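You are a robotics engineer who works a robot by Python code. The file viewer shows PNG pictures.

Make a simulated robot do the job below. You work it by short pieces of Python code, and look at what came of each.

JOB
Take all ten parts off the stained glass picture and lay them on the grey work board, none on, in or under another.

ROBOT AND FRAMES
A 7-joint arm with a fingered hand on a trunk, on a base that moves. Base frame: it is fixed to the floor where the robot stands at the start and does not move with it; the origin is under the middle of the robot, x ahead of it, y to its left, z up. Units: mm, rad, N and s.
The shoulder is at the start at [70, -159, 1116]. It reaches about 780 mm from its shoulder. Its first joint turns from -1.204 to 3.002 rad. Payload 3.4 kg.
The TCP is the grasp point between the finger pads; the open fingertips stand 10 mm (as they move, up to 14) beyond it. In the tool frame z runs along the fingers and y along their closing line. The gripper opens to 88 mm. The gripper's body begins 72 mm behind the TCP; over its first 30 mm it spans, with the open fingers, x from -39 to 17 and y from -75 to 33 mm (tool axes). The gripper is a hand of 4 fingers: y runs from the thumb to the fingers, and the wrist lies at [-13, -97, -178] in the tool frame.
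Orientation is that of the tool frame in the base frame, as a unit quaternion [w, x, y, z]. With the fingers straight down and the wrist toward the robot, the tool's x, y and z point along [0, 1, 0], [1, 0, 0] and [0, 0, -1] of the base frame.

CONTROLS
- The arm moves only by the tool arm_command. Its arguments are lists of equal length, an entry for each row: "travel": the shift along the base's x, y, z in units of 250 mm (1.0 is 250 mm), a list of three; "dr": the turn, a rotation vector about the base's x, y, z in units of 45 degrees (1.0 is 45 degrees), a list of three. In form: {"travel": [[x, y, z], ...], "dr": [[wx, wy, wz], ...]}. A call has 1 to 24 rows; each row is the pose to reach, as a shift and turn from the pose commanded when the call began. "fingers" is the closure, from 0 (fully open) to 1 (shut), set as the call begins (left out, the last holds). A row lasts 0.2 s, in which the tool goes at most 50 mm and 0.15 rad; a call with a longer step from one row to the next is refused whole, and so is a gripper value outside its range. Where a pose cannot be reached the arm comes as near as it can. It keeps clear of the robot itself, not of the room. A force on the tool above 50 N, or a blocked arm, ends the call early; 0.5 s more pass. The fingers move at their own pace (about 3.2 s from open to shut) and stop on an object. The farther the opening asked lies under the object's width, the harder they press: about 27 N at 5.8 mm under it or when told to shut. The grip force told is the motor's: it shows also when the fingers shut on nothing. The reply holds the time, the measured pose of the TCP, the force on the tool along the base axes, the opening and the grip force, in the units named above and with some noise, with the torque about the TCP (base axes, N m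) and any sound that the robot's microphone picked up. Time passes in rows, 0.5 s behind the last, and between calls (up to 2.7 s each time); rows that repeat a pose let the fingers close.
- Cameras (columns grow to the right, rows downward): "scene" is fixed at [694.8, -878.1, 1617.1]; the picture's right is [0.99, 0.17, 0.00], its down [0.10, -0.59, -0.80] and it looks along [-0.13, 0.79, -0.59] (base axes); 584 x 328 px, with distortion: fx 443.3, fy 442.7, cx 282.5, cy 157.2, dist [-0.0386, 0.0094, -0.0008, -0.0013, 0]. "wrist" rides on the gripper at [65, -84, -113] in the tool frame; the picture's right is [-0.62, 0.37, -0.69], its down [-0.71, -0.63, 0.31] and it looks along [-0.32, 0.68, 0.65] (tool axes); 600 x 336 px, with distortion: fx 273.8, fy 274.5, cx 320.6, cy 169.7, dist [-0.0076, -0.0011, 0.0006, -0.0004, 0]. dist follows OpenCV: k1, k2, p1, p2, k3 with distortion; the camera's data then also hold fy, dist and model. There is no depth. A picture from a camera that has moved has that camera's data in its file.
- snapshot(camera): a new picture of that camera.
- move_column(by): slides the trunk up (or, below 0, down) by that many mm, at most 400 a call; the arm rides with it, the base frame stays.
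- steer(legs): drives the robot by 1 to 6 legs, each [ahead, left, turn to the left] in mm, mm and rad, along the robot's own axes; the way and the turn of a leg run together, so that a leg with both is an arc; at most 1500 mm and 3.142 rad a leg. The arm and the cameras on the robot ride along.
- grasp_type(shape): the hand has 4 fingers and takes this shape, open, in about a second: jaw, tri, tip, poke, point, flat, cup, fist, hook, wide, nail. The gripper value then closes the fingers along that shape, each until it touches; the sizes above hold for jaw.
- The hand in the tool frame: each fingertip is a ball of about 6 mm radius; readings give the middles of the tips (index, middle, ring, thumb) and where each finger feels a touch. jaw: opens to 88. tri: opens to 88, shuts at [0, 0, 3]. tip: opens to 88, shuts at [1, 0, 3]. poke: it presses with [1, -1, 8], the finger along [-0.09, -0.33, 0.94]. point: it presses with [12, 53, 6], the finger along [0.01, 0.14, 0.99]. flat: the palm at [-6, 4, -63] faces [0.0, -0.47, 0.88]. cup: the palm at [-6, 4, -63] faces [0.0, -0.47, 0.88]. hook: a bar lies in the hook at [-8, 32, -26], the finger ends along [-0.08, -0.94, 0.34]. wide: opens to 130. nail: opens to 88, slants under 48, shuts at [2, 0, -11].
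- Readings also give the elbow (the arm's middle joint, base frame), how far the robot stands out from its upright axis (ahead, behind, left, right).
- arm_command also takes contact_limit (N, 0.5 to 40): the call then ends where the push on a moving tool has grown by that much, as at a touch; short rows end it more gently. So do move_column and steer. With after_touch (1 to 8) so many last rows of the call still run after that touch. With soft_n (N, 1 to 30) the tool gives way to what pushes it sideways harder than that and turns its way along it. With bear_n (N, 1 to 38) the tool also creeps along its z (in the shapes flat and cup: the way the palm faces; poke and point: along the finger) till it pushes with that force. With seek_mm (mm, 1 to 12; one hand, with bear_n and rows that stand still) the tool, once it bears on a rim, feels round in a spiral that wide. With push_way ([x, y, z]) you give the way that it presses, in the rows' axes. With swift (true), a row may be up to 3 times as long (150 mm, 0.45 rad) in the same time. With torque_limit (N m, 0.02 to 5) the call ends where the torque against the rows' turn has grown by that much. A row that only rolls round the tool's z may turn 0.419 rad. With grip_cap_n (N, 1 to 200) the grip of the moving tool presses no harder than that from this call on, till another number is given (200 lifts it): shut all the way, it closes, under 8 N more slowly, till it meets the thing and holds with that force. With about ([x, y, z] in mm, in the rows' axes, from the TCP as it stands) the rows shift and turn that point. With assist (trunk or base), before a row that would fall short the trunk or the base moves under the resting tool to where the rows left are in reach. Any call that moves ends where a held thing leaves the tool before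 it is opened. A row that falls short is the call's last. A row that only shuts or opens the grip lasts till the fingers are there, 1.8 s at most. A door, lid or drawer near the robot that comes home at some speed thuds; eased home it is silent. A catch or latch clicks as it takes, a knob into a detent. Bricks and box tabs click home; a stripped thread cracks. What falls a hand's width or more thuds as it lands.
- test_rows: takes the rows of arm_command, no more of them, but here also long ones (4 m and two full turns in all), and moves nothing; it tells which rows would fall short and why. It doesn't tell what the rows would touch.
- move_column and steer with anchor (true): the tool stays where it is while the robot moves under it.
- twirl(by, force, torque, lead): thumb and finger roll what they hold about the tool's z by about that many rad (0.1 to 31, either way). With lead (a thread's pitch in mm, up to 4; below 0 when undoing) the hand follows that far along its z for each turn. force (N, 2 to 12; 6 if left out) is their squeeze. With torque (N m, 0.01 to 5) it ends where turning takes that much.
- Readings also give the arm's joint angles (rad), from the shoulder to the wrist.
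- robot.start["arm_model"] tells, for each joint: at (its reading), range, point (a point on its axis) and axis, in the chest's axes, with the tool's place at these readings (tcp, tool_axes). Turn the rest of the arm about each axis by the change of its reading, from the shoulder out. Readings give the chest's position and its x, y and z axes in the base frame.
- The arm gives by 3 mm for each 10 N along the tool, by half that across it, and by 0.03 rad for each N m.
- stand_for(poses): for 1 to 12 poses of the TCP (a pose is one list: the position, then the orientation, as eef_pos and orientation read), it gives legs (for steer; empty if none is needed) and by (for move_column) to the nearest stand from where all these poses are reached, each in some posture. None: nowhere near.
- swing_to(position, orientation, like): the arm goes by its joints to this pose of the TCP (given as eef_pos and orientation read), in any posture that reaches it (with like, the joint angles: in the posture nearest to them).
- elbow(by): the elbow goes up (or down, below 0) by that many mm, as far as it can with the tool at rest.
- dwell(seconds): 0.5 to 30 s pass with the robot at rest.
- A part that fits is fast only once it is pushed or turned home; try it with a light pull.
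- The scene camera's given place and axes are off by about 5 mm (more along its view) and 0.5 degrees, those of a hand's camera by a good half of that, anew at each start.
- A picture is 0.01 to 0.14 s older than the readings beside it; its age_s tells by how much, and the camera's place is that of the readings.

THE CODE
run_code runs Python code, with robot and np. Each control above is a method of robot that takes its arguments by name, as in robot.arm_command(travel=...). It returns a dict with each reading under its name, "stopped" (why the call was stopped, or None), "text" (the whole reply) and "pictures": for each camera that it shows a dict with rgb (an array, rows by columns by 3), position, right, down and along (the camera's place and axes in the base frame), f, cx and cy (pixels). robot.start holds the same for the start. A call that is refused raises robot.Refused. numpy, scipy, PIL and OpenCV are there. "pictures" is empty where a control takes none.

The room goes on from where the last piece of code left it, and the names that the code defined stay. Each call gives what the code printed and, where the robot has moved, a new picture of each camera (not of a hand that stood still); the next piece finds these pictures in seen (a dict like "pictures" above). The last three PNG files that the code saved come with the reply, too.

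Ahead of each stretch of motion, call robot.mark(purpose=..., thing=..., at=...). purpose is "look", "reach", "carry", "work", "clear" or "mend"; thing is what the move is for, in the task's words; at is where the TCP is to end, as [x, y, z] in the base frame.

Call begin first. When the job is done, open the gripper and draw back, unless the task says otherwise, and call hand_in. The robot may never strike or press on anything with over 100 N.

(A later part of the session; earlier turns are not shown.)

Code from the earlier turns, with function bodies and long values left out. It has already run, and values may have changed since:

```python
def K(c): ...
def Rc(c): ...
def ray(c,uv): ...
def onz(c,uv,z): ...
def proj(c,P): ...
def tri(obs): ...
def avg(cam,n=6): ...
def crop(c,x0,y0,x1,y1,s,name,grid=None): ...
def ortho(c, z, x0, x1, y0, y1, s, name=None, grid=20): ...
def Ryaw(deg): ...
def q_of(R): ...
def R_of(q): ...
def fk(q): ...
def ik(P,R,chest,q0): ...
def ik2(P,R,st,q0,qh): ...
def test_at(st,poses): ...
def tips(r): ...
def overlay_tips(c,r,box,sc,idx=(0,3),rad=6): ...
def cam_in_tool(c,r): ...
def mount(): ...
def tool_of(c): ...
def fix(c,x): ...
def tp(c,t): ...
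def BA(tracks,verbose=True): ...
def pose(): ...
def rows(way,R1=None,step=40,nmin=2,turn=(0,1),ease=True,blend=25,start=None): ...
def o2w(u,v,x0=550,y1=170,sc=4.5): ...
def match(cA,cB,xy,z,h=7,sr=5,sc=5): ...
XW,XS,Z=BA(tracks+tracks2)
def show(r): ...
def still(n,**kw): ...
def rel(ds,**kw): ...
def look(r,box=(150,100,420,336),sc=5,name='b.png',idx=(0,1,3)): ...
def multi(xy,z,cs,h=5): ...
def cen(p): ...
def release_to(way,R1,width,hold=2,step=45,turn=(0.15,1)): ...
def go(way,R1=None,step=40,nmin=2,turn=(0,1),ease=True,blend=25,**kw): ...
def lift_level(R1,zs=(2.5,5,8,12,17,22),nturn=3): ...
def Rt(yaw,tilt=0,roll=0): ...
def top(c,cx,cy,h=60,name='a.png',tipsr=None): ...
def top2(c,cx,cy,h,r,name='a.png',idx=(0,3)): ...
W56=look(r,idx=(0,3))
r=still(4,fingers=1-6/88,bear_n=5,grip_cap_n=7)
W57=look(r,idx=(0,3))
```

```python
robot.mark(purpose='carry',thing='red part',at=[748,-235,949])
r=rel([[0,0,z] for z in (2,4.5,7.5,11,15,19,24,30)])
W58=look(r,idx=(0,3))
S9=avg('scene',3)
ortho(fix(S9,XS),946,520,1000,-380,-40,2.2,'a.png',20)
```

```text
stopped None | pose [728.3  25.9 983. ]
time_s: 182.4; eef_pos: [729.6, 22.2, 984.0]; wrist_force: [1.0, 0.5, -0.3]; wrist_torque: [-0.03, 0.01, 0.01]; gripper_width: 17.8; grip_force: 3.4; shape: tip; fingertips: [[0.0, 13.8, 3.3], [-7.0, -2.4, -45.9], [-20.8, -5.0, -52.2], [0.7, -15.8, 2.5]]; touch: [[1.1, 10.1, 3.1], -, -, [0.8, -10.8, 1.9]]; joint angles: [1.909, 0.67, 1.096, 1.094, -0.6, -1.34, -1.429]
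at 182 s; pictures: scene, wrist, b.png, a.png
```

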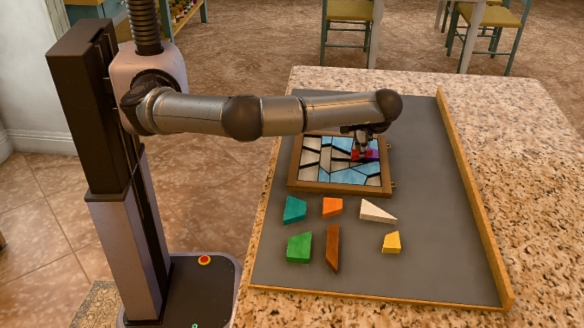

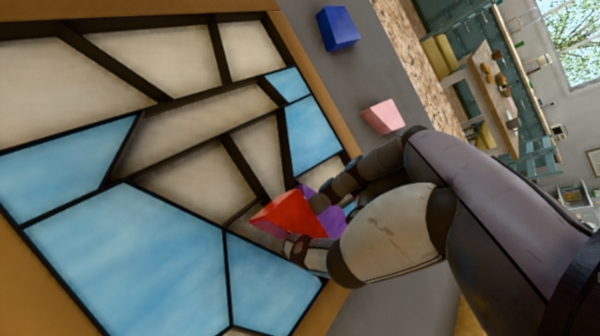

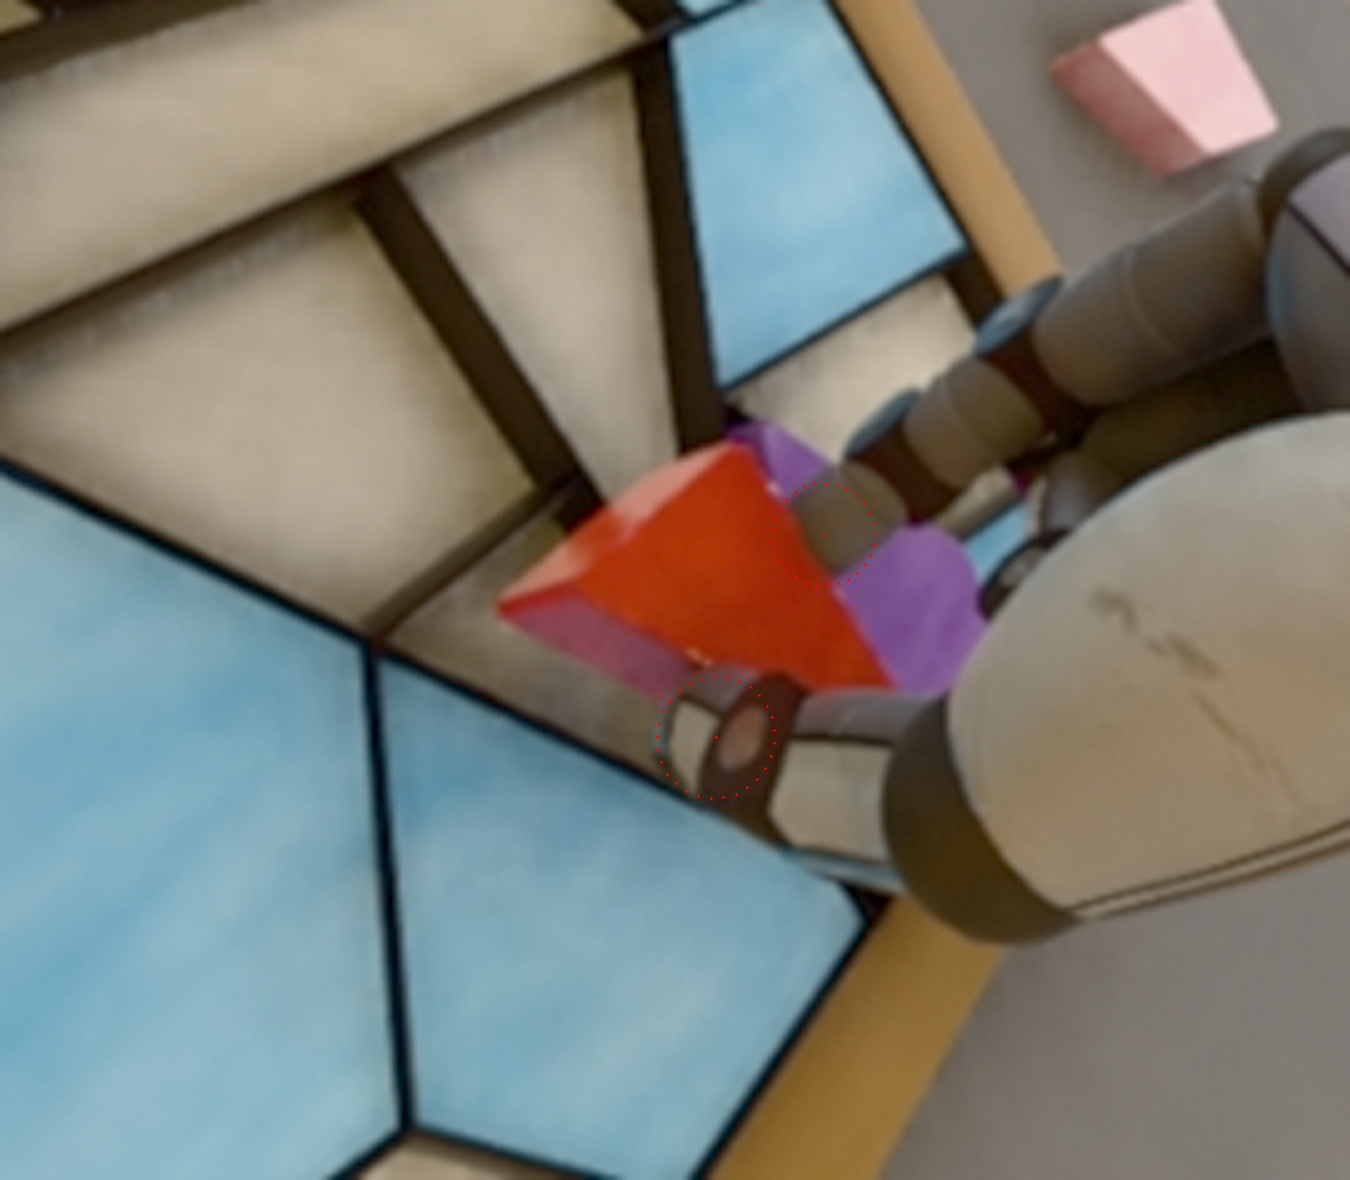

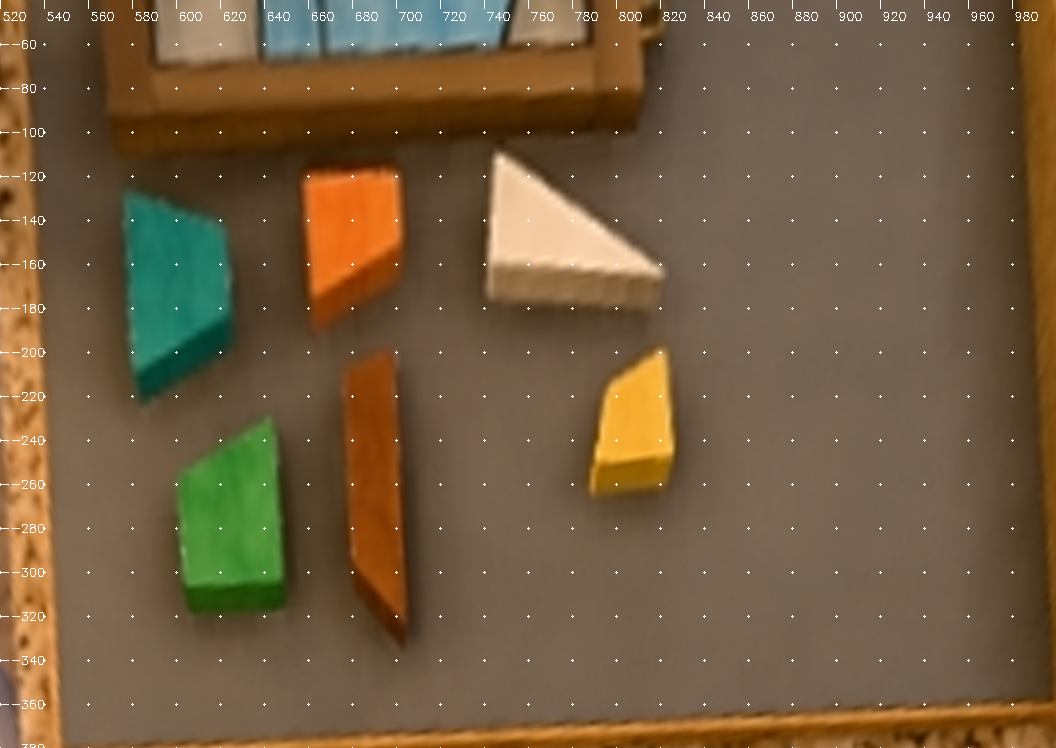

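```python
robot.mark(purpose='carry',thing='red part',at=[744,-225,949])
r=go([[743,-215,984],[744,-225,958]],Rt(58,-1.5,0),step=32,blend=20,turn=(0,.8))
assert r['stopped'] is None
r=rel([[0,0,-z] for z in (3,6,8,10,12,14)],contact_limit=1.5)
W59=look(r,idx=(0,3))
```

```text
stopped None | pose [ 745.3 -225.6  958. ]
time_s: 185.0; eef_pos: [744.9, -226.7, 958.8]; wrist_force: [0.5, 1.1, -0.8]; wrist_torque: [-0.01, -0.02, 0.0]; gripper_width: 17.8; grip_force: 3.5; shape: tip; fingertips: [[0.0, 13.8, 3.3], [-7.0, -2.4, -45.9], [-20.8, -5.0, -52.2], [0.7, -15.8, 2.5]]; touch: [[1.0, 9.8, 3.2], -, -, [1.3, -9.8, 2.0]]; joint angles: [2.108, 1.194, 0.86, 1.166, -0.782, -1.117, -1.079]
stopped stopped in row 6: the force on the tool changed by as much as was asked; the commanded pose now lies on the row's line, as far along as the tool got | pose [ 744.8 -224.6  948.4]
time_s: 186.8; eef_pos: [745.1, -226.5, 948.9]; wrist_force: [-0.3, -0.9, 1.7]; wrist_torque: [-0.01, 0.0, 0.04]; gripper_width: 18.2; grip_force: 3.4; shape: tip; fingertips: [[0.0, 13.8, 3.3], [-7.0, -2.4, -45.9], [-20.8, -5.0, -52.2], [0.3, -14.1, 2.3]]; touch: [[0.5, 9.4, 2.6], -, -, [0.1, -8.6, 1.9]]; joint angles: [2.091, 1.196, 0.857, 1.169, -0.773, -1.096, -1.091]; stopped in row 6: the force on the tool changed by as much as was asked; the commanded pose now lies on the row's line, as far along as the tool got
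at 187 s; pictures: scene, wrist, b.png
```

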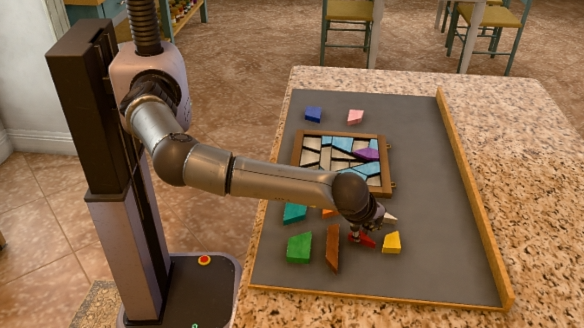

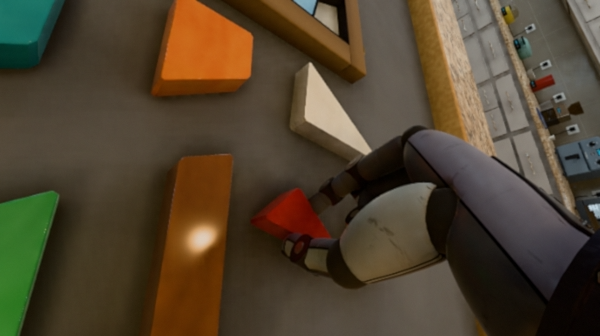

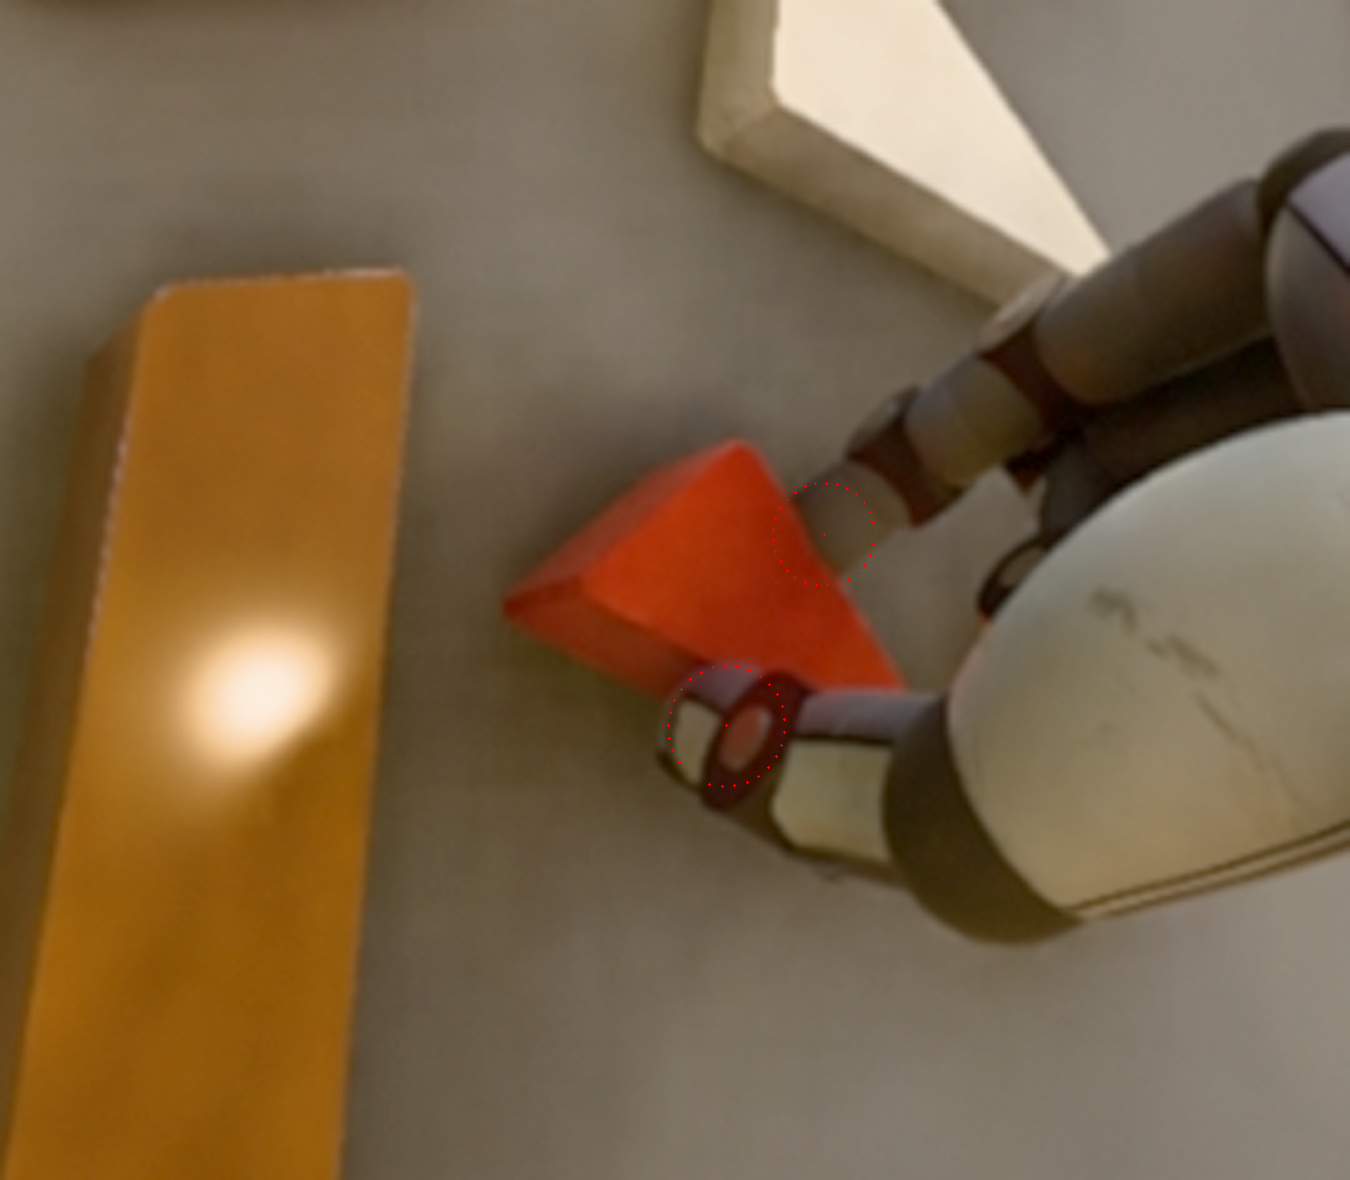

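```python
robot.mark(purpose='clear',thing='red part',at=[745,-225,963])
r=rel([[0,0,0],[0,0,0],[0,0,4],[0,0,14]],fingers=1-29/88)
robot.mark(purpose='reach',thing='purple part',at=[754.5,60.5,957])
r=go([[746,-205,985],[754,45,985],[754.5,61,968]],Rt(74,1,0),step=46,blend=22,fingers=1-50/88)
W60=look(r,idx=(0,3))
top2(W60,750,60,50,r)
```

```text
stopped None | pose [ 745.  -226.1  962.6]
time_s: 188.9; eef_pos: [744.4, -228.1, 963.0]; wrist_force: [0.9, -0.2, -0.6]; wrist_torque: [-0.02, -0.02, 0.02]; gripper_width: 30.1; grip_force: 0.1; shape: tip; fingertips: [[-1.5, 19.5, 2.8], [-7.0, -2.8, -39.5], [-20.8, -6.9, -47.0], [0.6, -20.9, 2.2]]; joint angles: [2.122, 1.192, 0.857, 1.162, -0.782, -1.127, -1.077]
stopped None | pose [753.5  60.6 967.1]
time_s: 191.2; eef_pos: [753.1, 58.4, 967.8]; wrist_force: [-0.8, 0.1, -0.2]; wrist_torque: [0.02, -0.02, 0.02]; gripper_width: 47.3; grip_force: 0.1; shape: tip; fingertips: [[0.3, 31.0, 3.1], [-7.0, -2.8, -39.5], [-20.8, -6.9, -47.0], [0.4, -30.6, 2.1]]; joint angles: [1.988, 0.702, 0.969, 1.312, -0.681, -0.85, -0.853]
[761.8  90.5 964.7] [744.7  31.3 964.4] [74.  -1.2  0.1]
at 191 s; pictures: scene, wrist, b.png, a.png
```

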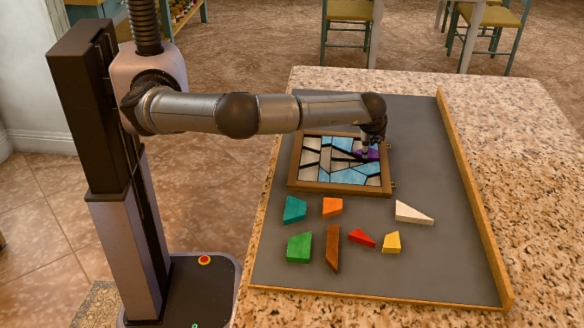

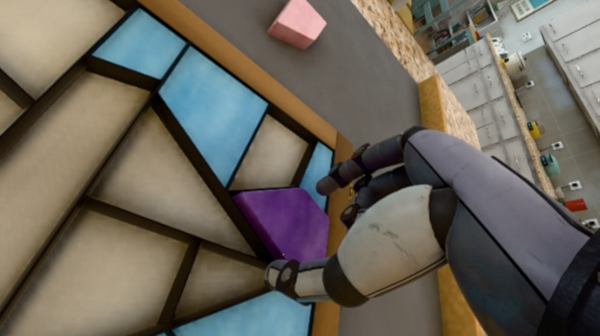

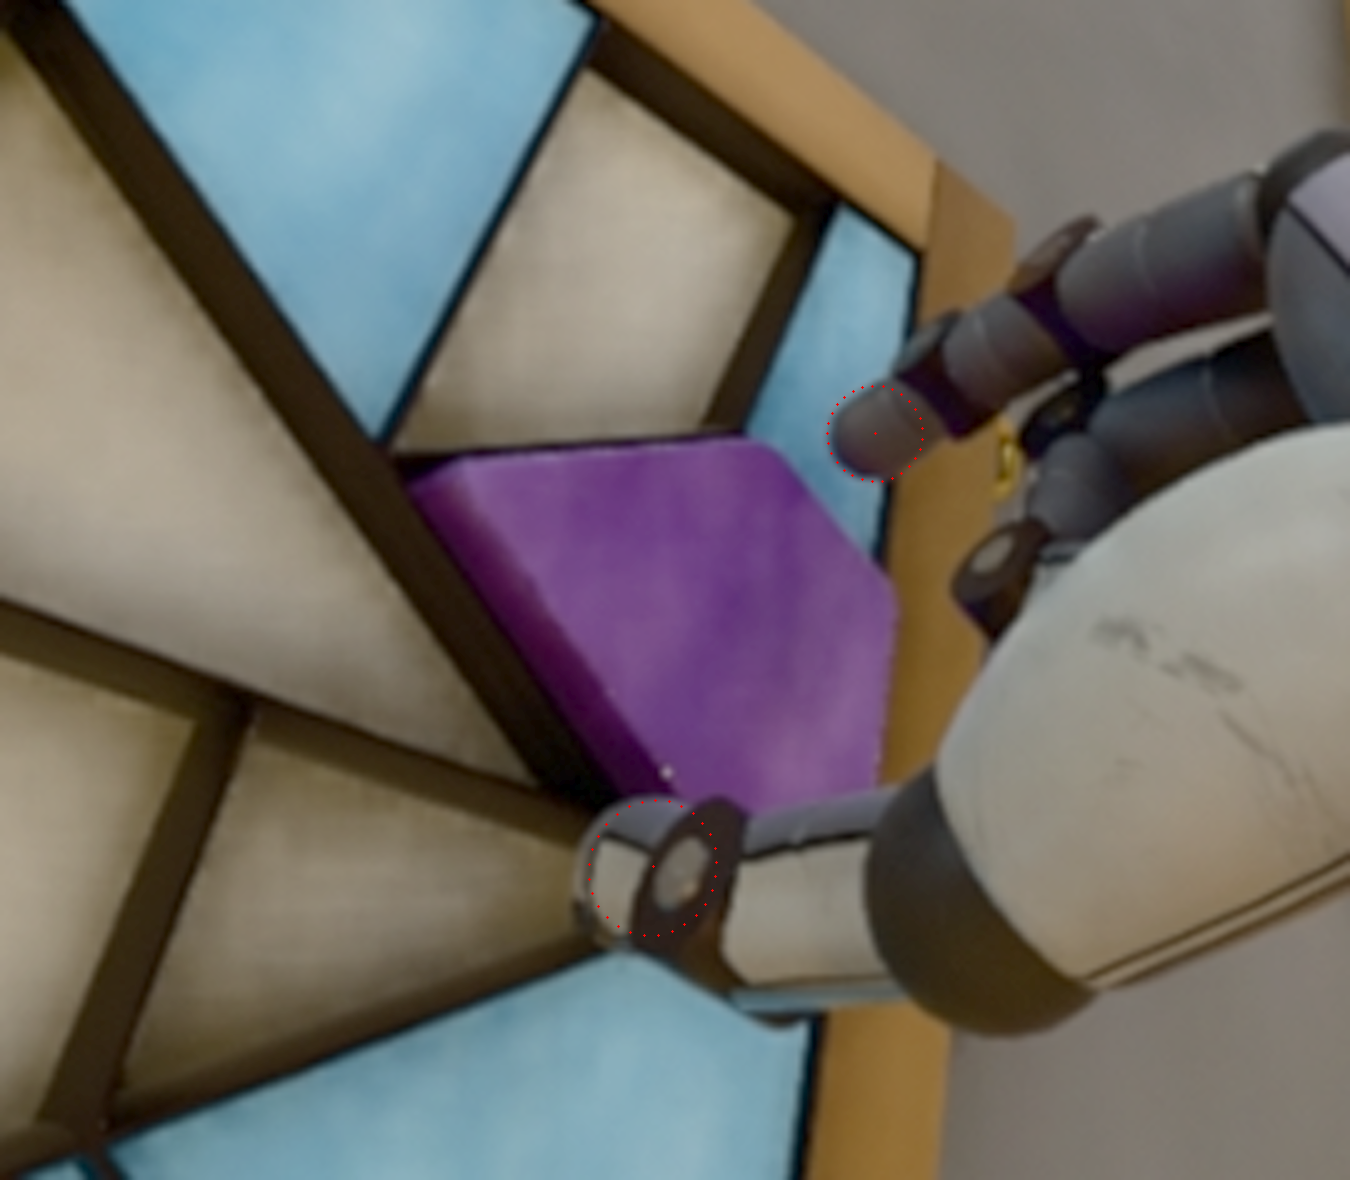

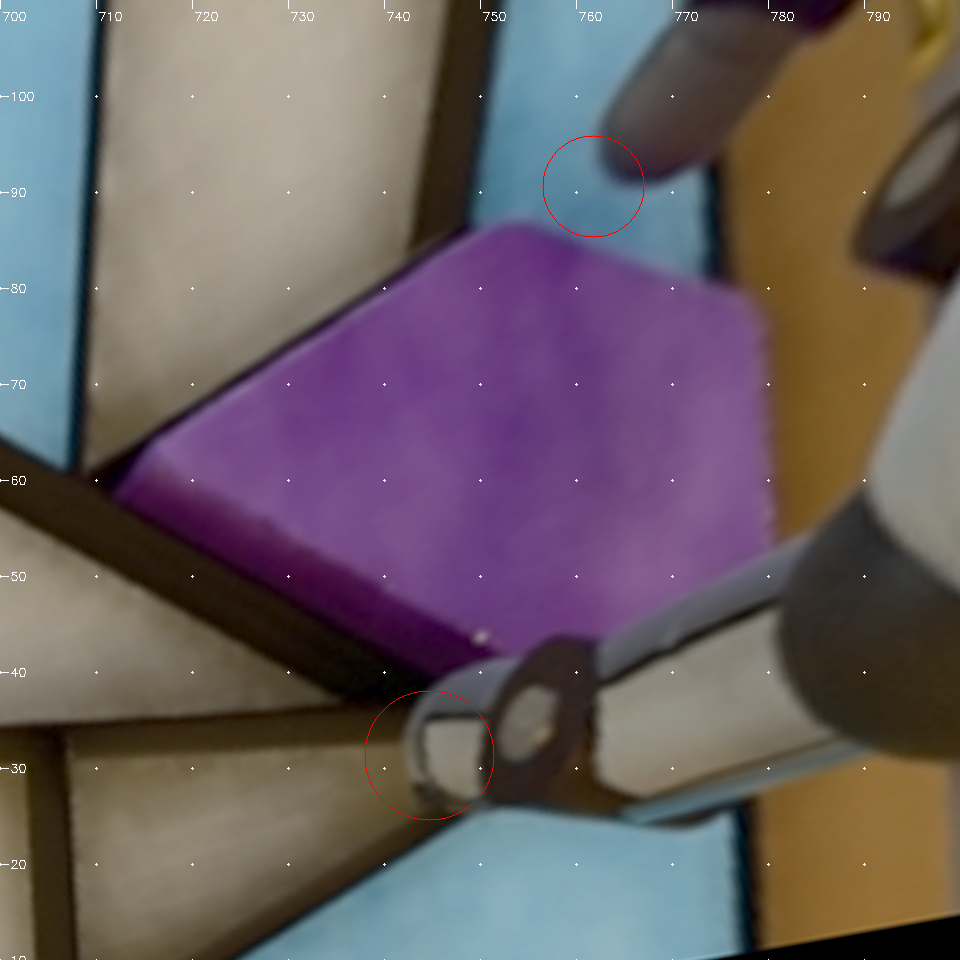

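```python
print(r['text'])
S10=avg('scene',3)
ortho(fix(S10,XS),946,520,1000,-380,-40,2.2,'c.png',20)
r=rel([[1,1.8,-3],[1.5,2.7,-7]]+[[1.5,2.7,-9]]*4,bear_n=5)
r=still(4,fingers=1-29/88,bear_n=5,grip_cap_n=8)
W61=look(r,idx=(0,3))
top2(W61,750,60,50,r)
```

```text
time_s: 191.2
eef_pos: [753.1, 58.4, 967.8]
orientation: [0.002, 0.139, 0.99, 0.01]
wrist_force: [-0.8, 0.1, -0.2]
wrist_torque: [0.02, -0.02, 0.02]
gripper_width: 47.3
grip_force: 0.1
shape: tip
fingertips: [[0.3, 31.0, 3.1], [-7.0, -2.8, -39.5], [-20.8, -6.9, -47.0], [0.4, -30.6, 2.1]]
joint angles: [1.988, 0.702, 0.969, 1.312, -0.681, -0.85, -0.853]
elbow: [493.7, -198.9, 1194.0]
joints allow a turn about the tool's z of: [1.745, -0.873]
trunk travel left (down, up): [-741.0, 99.0]
robot x, y, heading: [148.2, 62.2, 0.204]
stands out: [636.0, 240.0, 258.0, 398.0]
chest position: [151.4, 57.2, 1118.1]
chest axes: [[0.9803, 0.1974, -0.001], [-0.1974, 0.9803, 0.0013], [0.0012, -0.001, 1.0]]
stopped None | pose [752.7  63.3 956.2]
time_s: 193.1; eef_pos: [754.3, 60.2, 957.3]; wrist_force: [-0.5, -1.5, 5.3]; mean force: [-0.1, -1.29, 6.54]; wrist_torque: [0.18, -0.03, -0.01]; gripper_width: 51.2; grip_force: 0.1; shape: tip; fingertips: [[0.0, 29.8, 4.1], [-7.0, -2.8, -39.5], [-20.8, -6.9, -47.0], [-0.2, -32.1, 2.1]]; touch: [[1.9, 32.9, 10.4], -, -, -]; joint angles: [1.962, 0.695, 0.97, 1.307, -0.675, -0.824, -0.869]
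stopped None | pose [753.9  61.2 957.1]
time_s: 194.8; eef_pos: [754.5, 60.2, 957.7]; wrist_force: [-0.2, -0.8, 5.5]; mean force: [-0.09, -1.28, 5.72]; wrist_torque: [-0.12, 0.01, 0.0]; gripper_width: 38.8; grip_force: 7.8; shape: tip; fingertips: [[0.7, 26.0, 2.8], [-6.9, -2.2, -48.2], [-21.1, -5.2, -53.2], [-0.3, -25.6, 2.5]]; touch: [[1.0, 22.7, 4.2], -, -, [-0.7, -23.7, 5.2]]; joint angles: [1.967, 0.689, 0.965, 1.302, -0.677, -0.831, -0.864]
[760.5  86.4 954.9] [747.   36.6 954.1] [73.8 -1.1 -0.1]
at 195 s; pictures: scene, wrist, c.png, b.png, a.png
```

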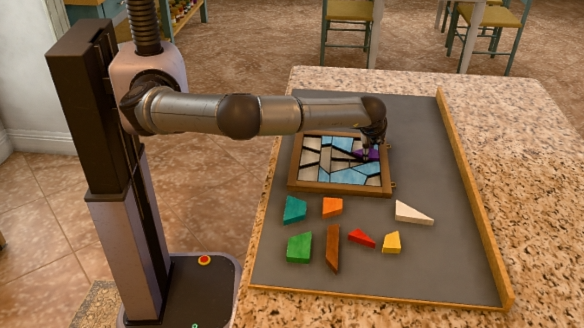

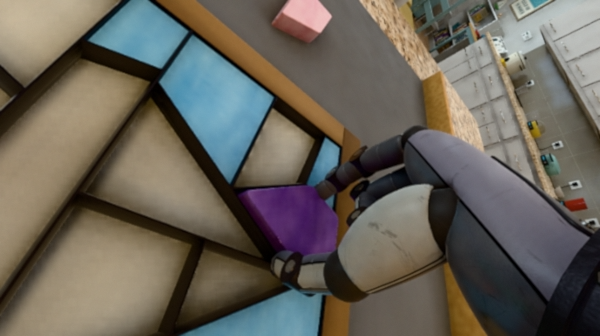

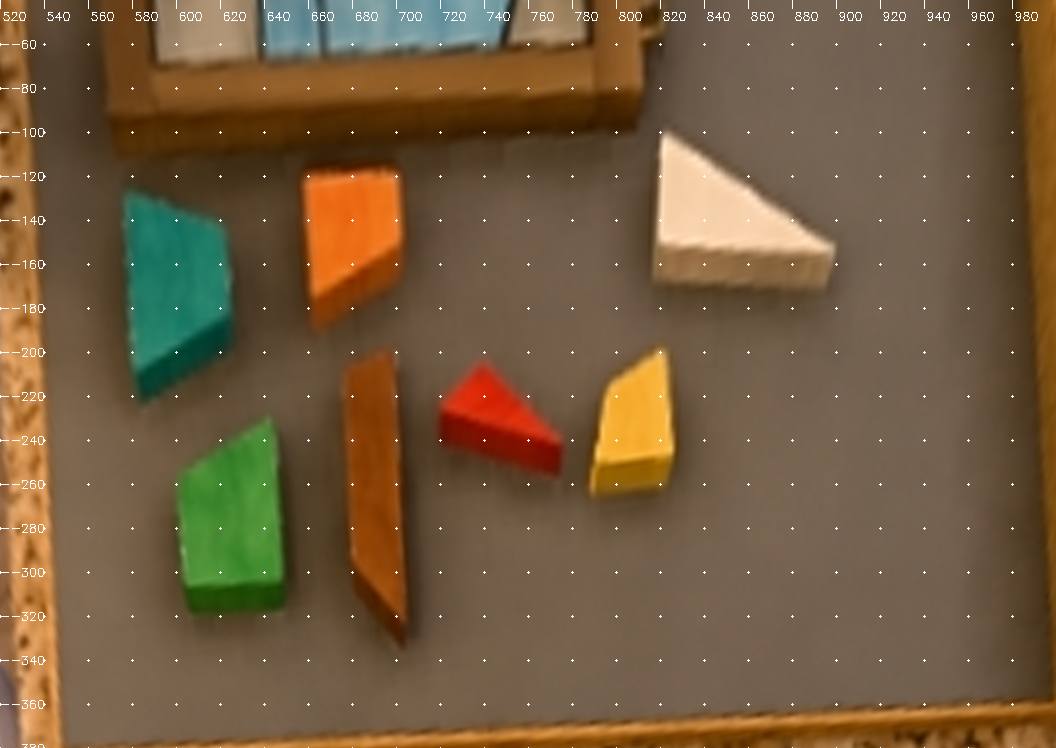

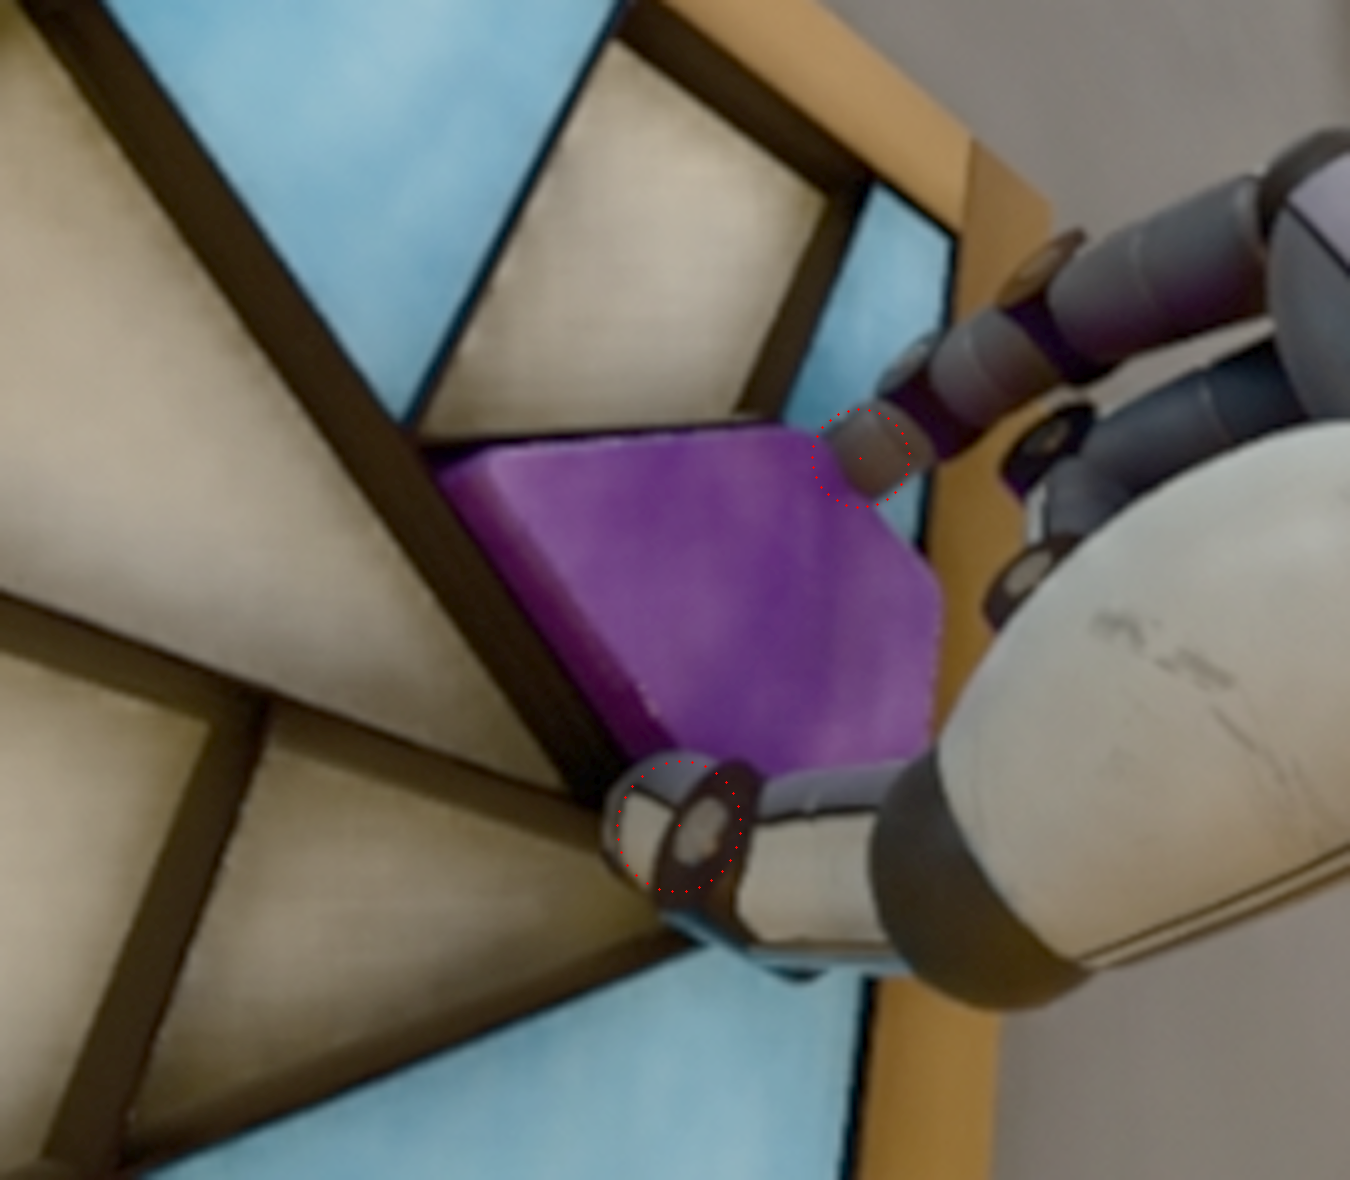

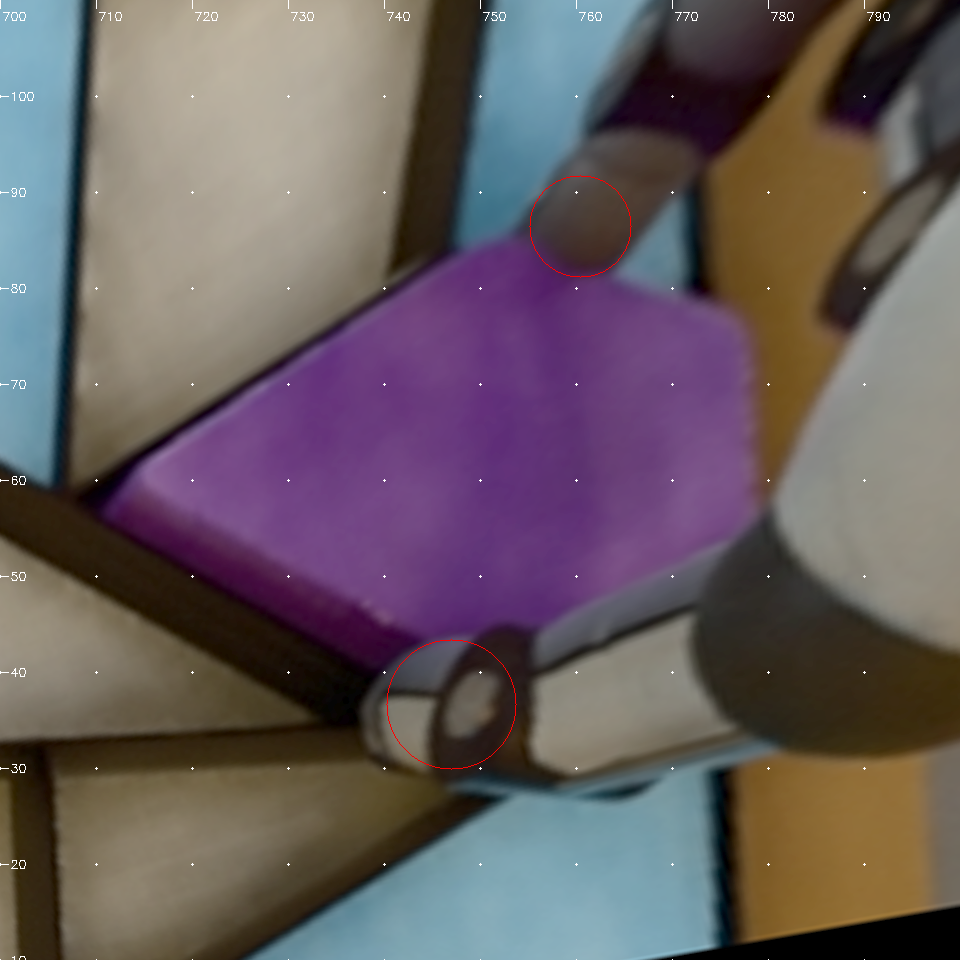

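```python
robot.mark(purpose='carry',thing='purple part',at=[767,-145,949])
r=rel([[0,-.5,z] for z in (2,4.5,7.5,11,15,19,24,30)])
show(r)
look(r,idx=(0,3))
```

```text
stopped None | pose [753.9  61.3 984.3]
time_s: 196.9; eef_pos: [754.3, 59.1, 986.4]; wrist_force: [0.9, 0.1, -0.2]; wrist_torque: [-0.03, -0.01, 0.03]; gripper_width: 38.6; grip_force: 7.6; shape: tip; fingertips: [[0.8, 26.3, 1.9], [-7.4, -1.7, -49.1], [-21.6, -3.8, -55.0], [-0.1, -24.1, 2.1]]; touch: [[0.6, 23.3, 3.2], -, -, [-0.9, -20.9, 2.5]]; joint angles: [2.023, 0.689, 0.967, 1.299, -0.665, -0.881, -0.843]
stopped None | pose [753.9  61.3 984.3]
time_s: 196.9; eef_pos: [754.3, 59.1, 986.4]; wrist_force: [0.9, 0.1, -0.2]; wrist_torque: [-0.03, -0.01, 0.03]; gripper_width: 38.6; grip_force: 7.6; shape: tip; fingertips: [[0.8, 26.3, 1.9], [-7.4, -1.7, -49.1], [-21.6, -3.8, -55.0], [-0.1, -24.1, 2.1]]; touch: [[0.6, 23.3, 3.2], -, -, [-0.9, -20.9, 2.5]]; joint angles: [2.023, 0.689, 0.967, 1.299, -0.665, -0.881, -0.843]
at 197 s; pictures: scene, wrist, b.png
```

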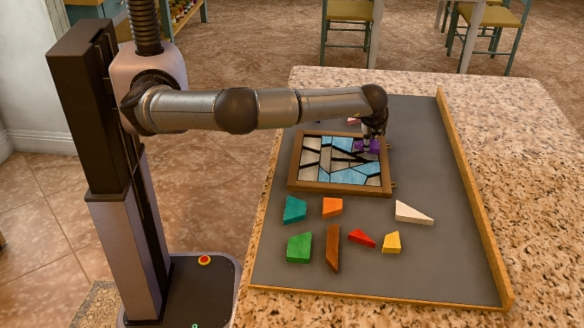

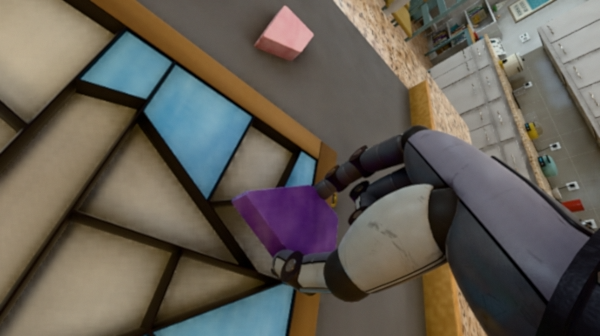

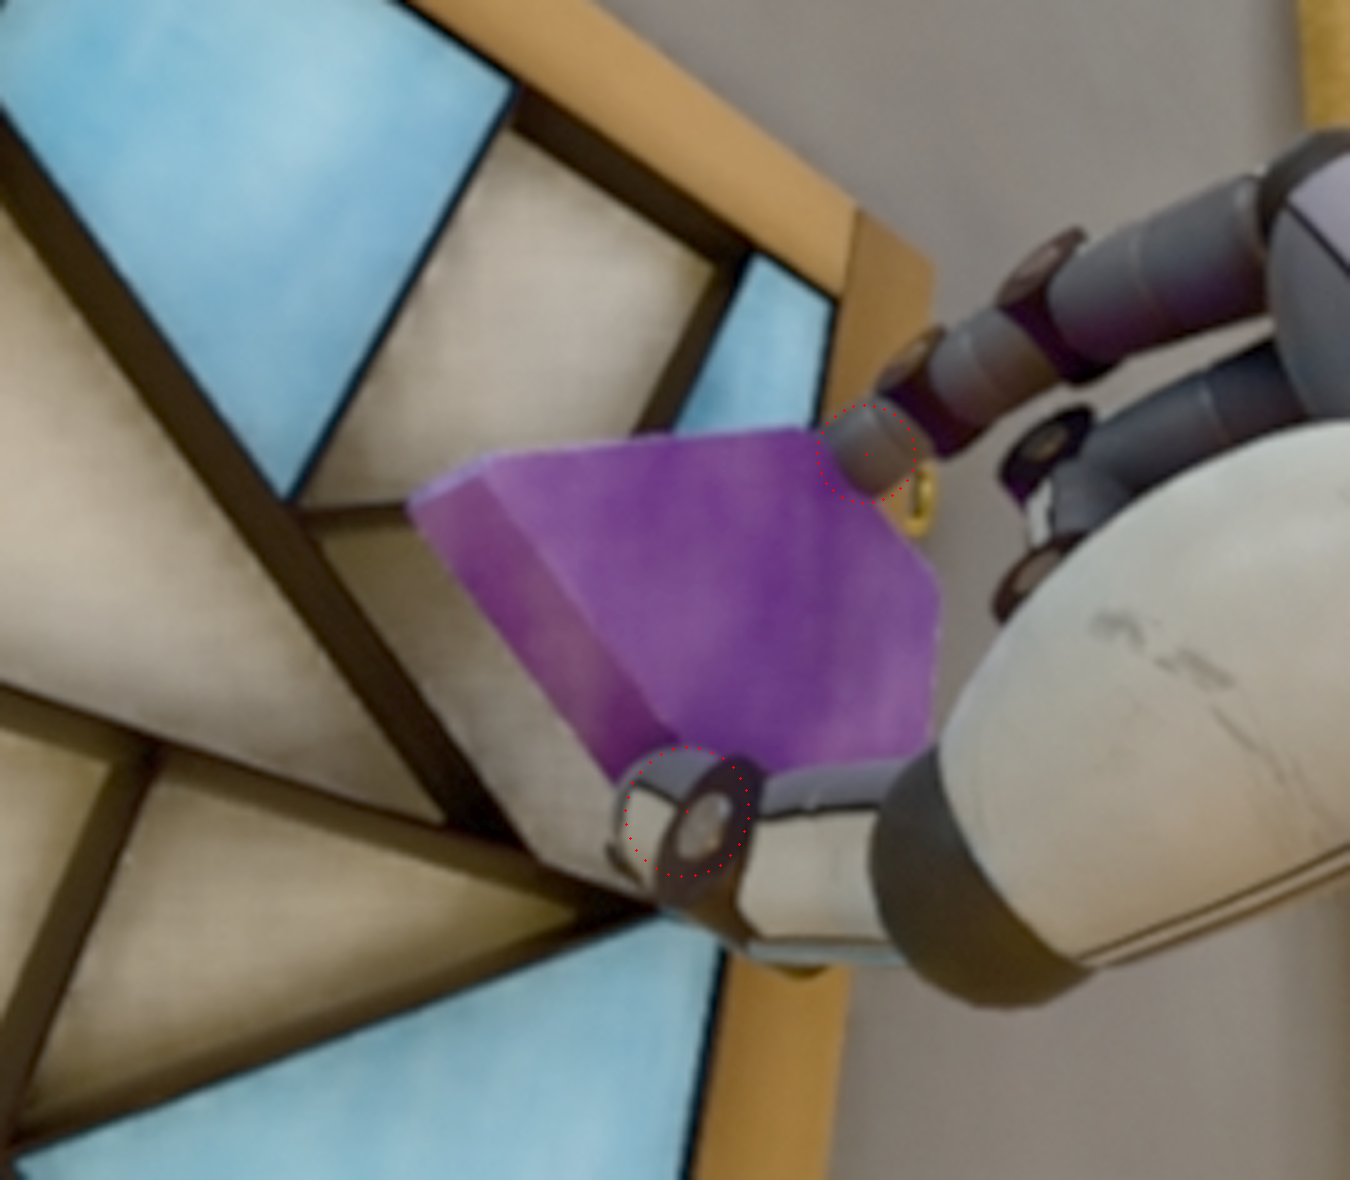

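```python
ortho(fix(seen['scene'],XS),946,600,950,-300,-50,3,'a.png',50)
```

```text
at 197 s; pictures: a.png
```

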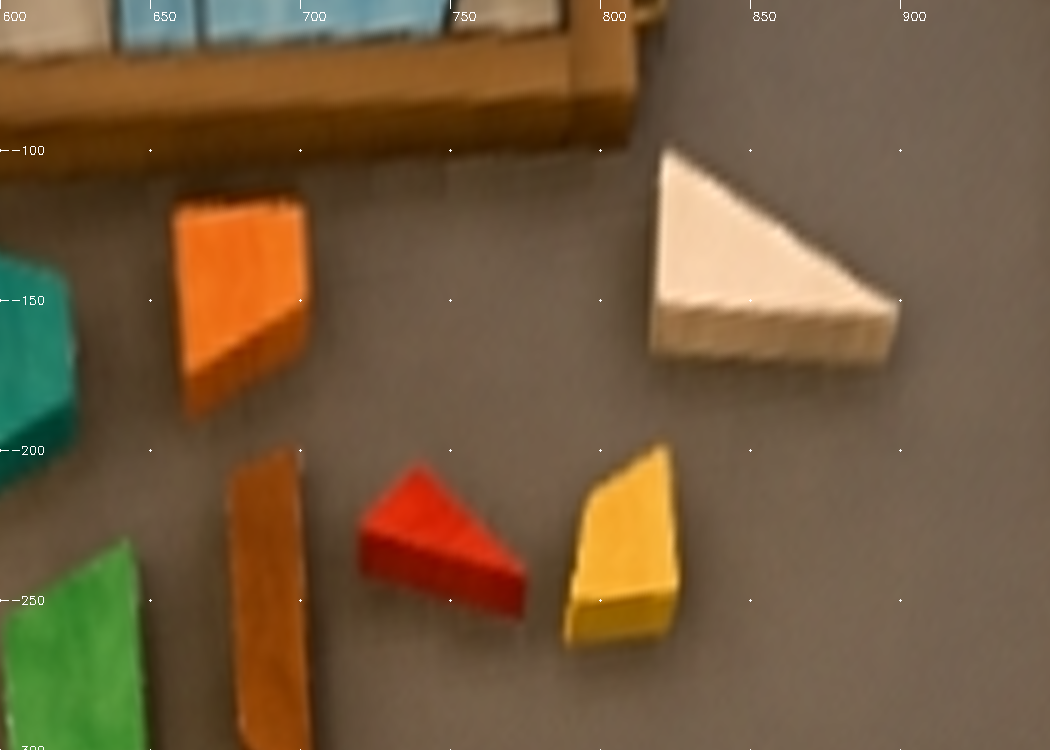

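```python
r=go([[765,-132,984],[767,-145,958]],Rt(70,1,0),step=34,blend=20,turn=(0,.8))
if r['stopped'] is None and r['gripper_width']>35:
    r=rel([[0,0,-z] for z in (3,6,8,10,12,14)],contact_limit=2)
look(r,idx=(0,3))
```

```text
stopped None | pose [ 767.2 -143.6  959.9]
time_s: 199.2; eef_pos: [766.9, -145.8, 959.6]; wrist_force: [0.3, 0.3, -0.7]; wrist_torque: [-0.02, 0.04, 0.0]; gripper_width: 38.6; grip_force: 7.6; shape: tip; fingertips: [[0.8, 26.3, 1.9], [-7.4, -1.7, -49.1], [-21.6, -3.8, -55.0], [-0.1, -24.1, 2.1]]; touch: [[1.4, 22.3, 3.3], -, -, [-0.9, -20.7, 3.4]]; joint angles: [1.963, 1.005, 0.96, 1.077, -0.635, -1.145, -1.218]
stopped stopped in row 6: the force on the tool changed by as much as was asked; the commanded pose now lies on the row's line, as far along as the tool got | pose [ 766.  -143.7  948.3]
time_s: 201.0; eef_pos: [766.2, -145.7, 949.8]; wrist_force: [1.0, 0.3, 0.7]; wrist_torque: [0.04, 0.04, 0.01]; gripper_width: 38.3; grip_force: 8.0; shape: tip; fingertips: [[0.2, 26.3, 3.3], [-7.4, -1.7, -49.1], [-20.7, -2.6, -55.1], [-0.1, -24.7, 2.0]]; touch: [[0.3, 23.3, 3.1], -, -, [-1.3, -21.8, 3.1]]; joint angles: [1.944, 1.009, 0.956, 1.082, -0.628, -1.124, -1.234]; stopped in row 6: the force on the tool changed by as much as was asked; the commanded pose now lies on the row's line, as far along as the tool got
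at 201 s; pictures: scene, wrist, b.png
```

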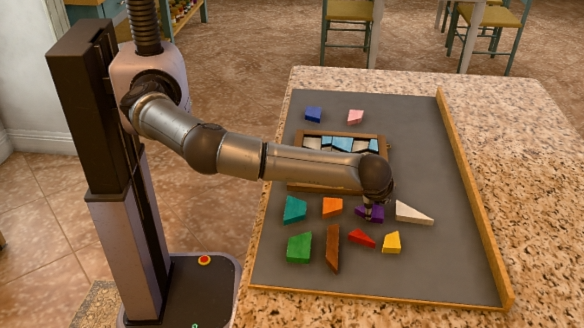

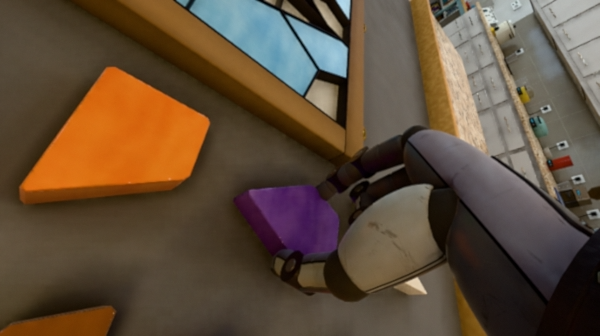

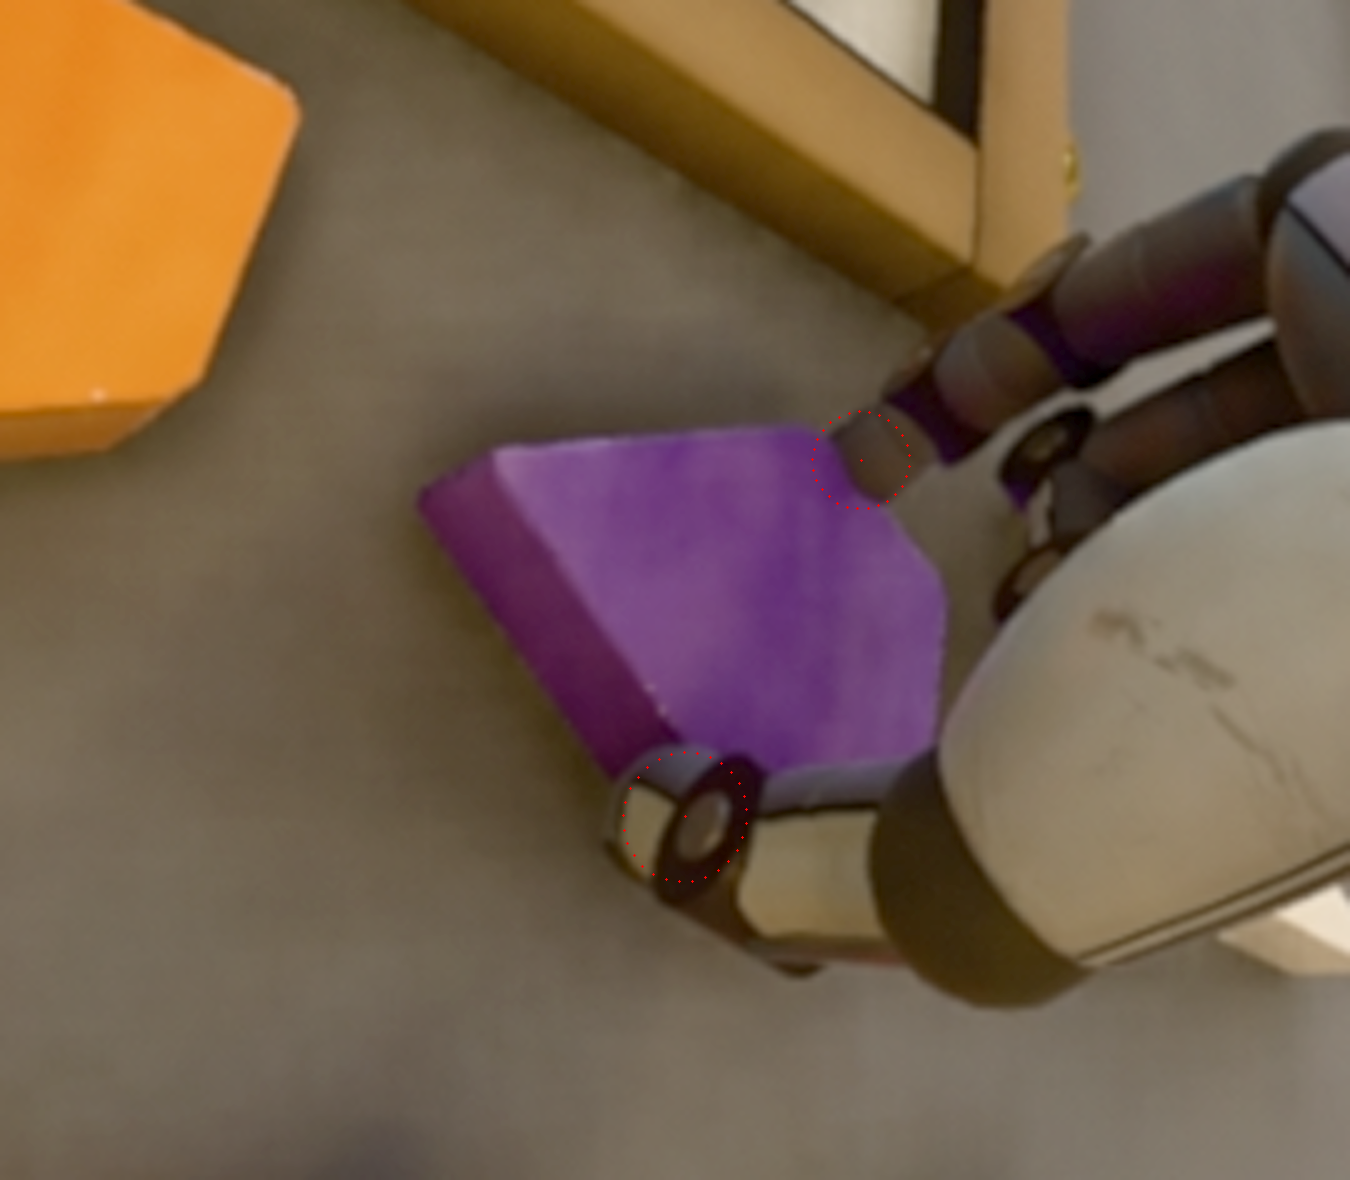

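```python
way=[[762,-144,1010],[540,-70,1080]]
print(robot.test_rows(**rows(way,Rt(40,0,0),40,2,(.15,1),True,25))['text'].split('\n')[0])
robot.mark(purpose='clear',thing='purple part',at=[540,-70,1080])
r=rel([[0,0,0],[0,0,0],[0,0,4],[0,0,14]],fingers=1-52/88)
r=go(way,Rt(40,0,0),step=40,turn=(.15,1),blend=25,fingers=0)
c=fix(avg('scene',3),XS)
ortho(c,946,520,1000,-380,330,1.4,'a.png',50)
```

```text
every row is in reach
stopped None | pose [ 767.2 -145.1  961.9]
time_s: 203.2; eef_pos: [768.2, -145.2, 963.2]; wrist_force: [0.6, 0.9, 0.2]; wrist_torque: [0.03, -0.02, 0.0]; gripper_width: 52.8; grip_force: 0.0; shape: tip; fingertips: [[0.1, 31.8, 3.4], [-7.0, -3.2, -39.9], [-21.6, -6.2, -45.4], [-0.2, -32.0, 1.8]]; joint angles: [1.977, 1.007, 0.951, 1.08, -0.634, -1.148, -1.215]
stopped None | pose [ 540.2  -69.5 1079.7]
time_s: 206.5; eef_pos: [539.4, -71.4, 1082.3]; wrist_force: [-0.3, 0.8, 0.6]; wrist_torque: [-0.04, -0.01, 0.01]; gripper_width: 82.3; grip_force: 0.1; shape: tip; fingertips: [[0.1, 49.8, 2.1], [-7.0, -3.2, -39.9], [-21.6, -6.2, -45.4], [0.1, -50.4, 0.7]]; joint angles: [2.829, 1.618, 0.925, 2.367, -1.368, -1.412, 0.333]
at 206 s; pictures: scene, wrist, a.png
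```

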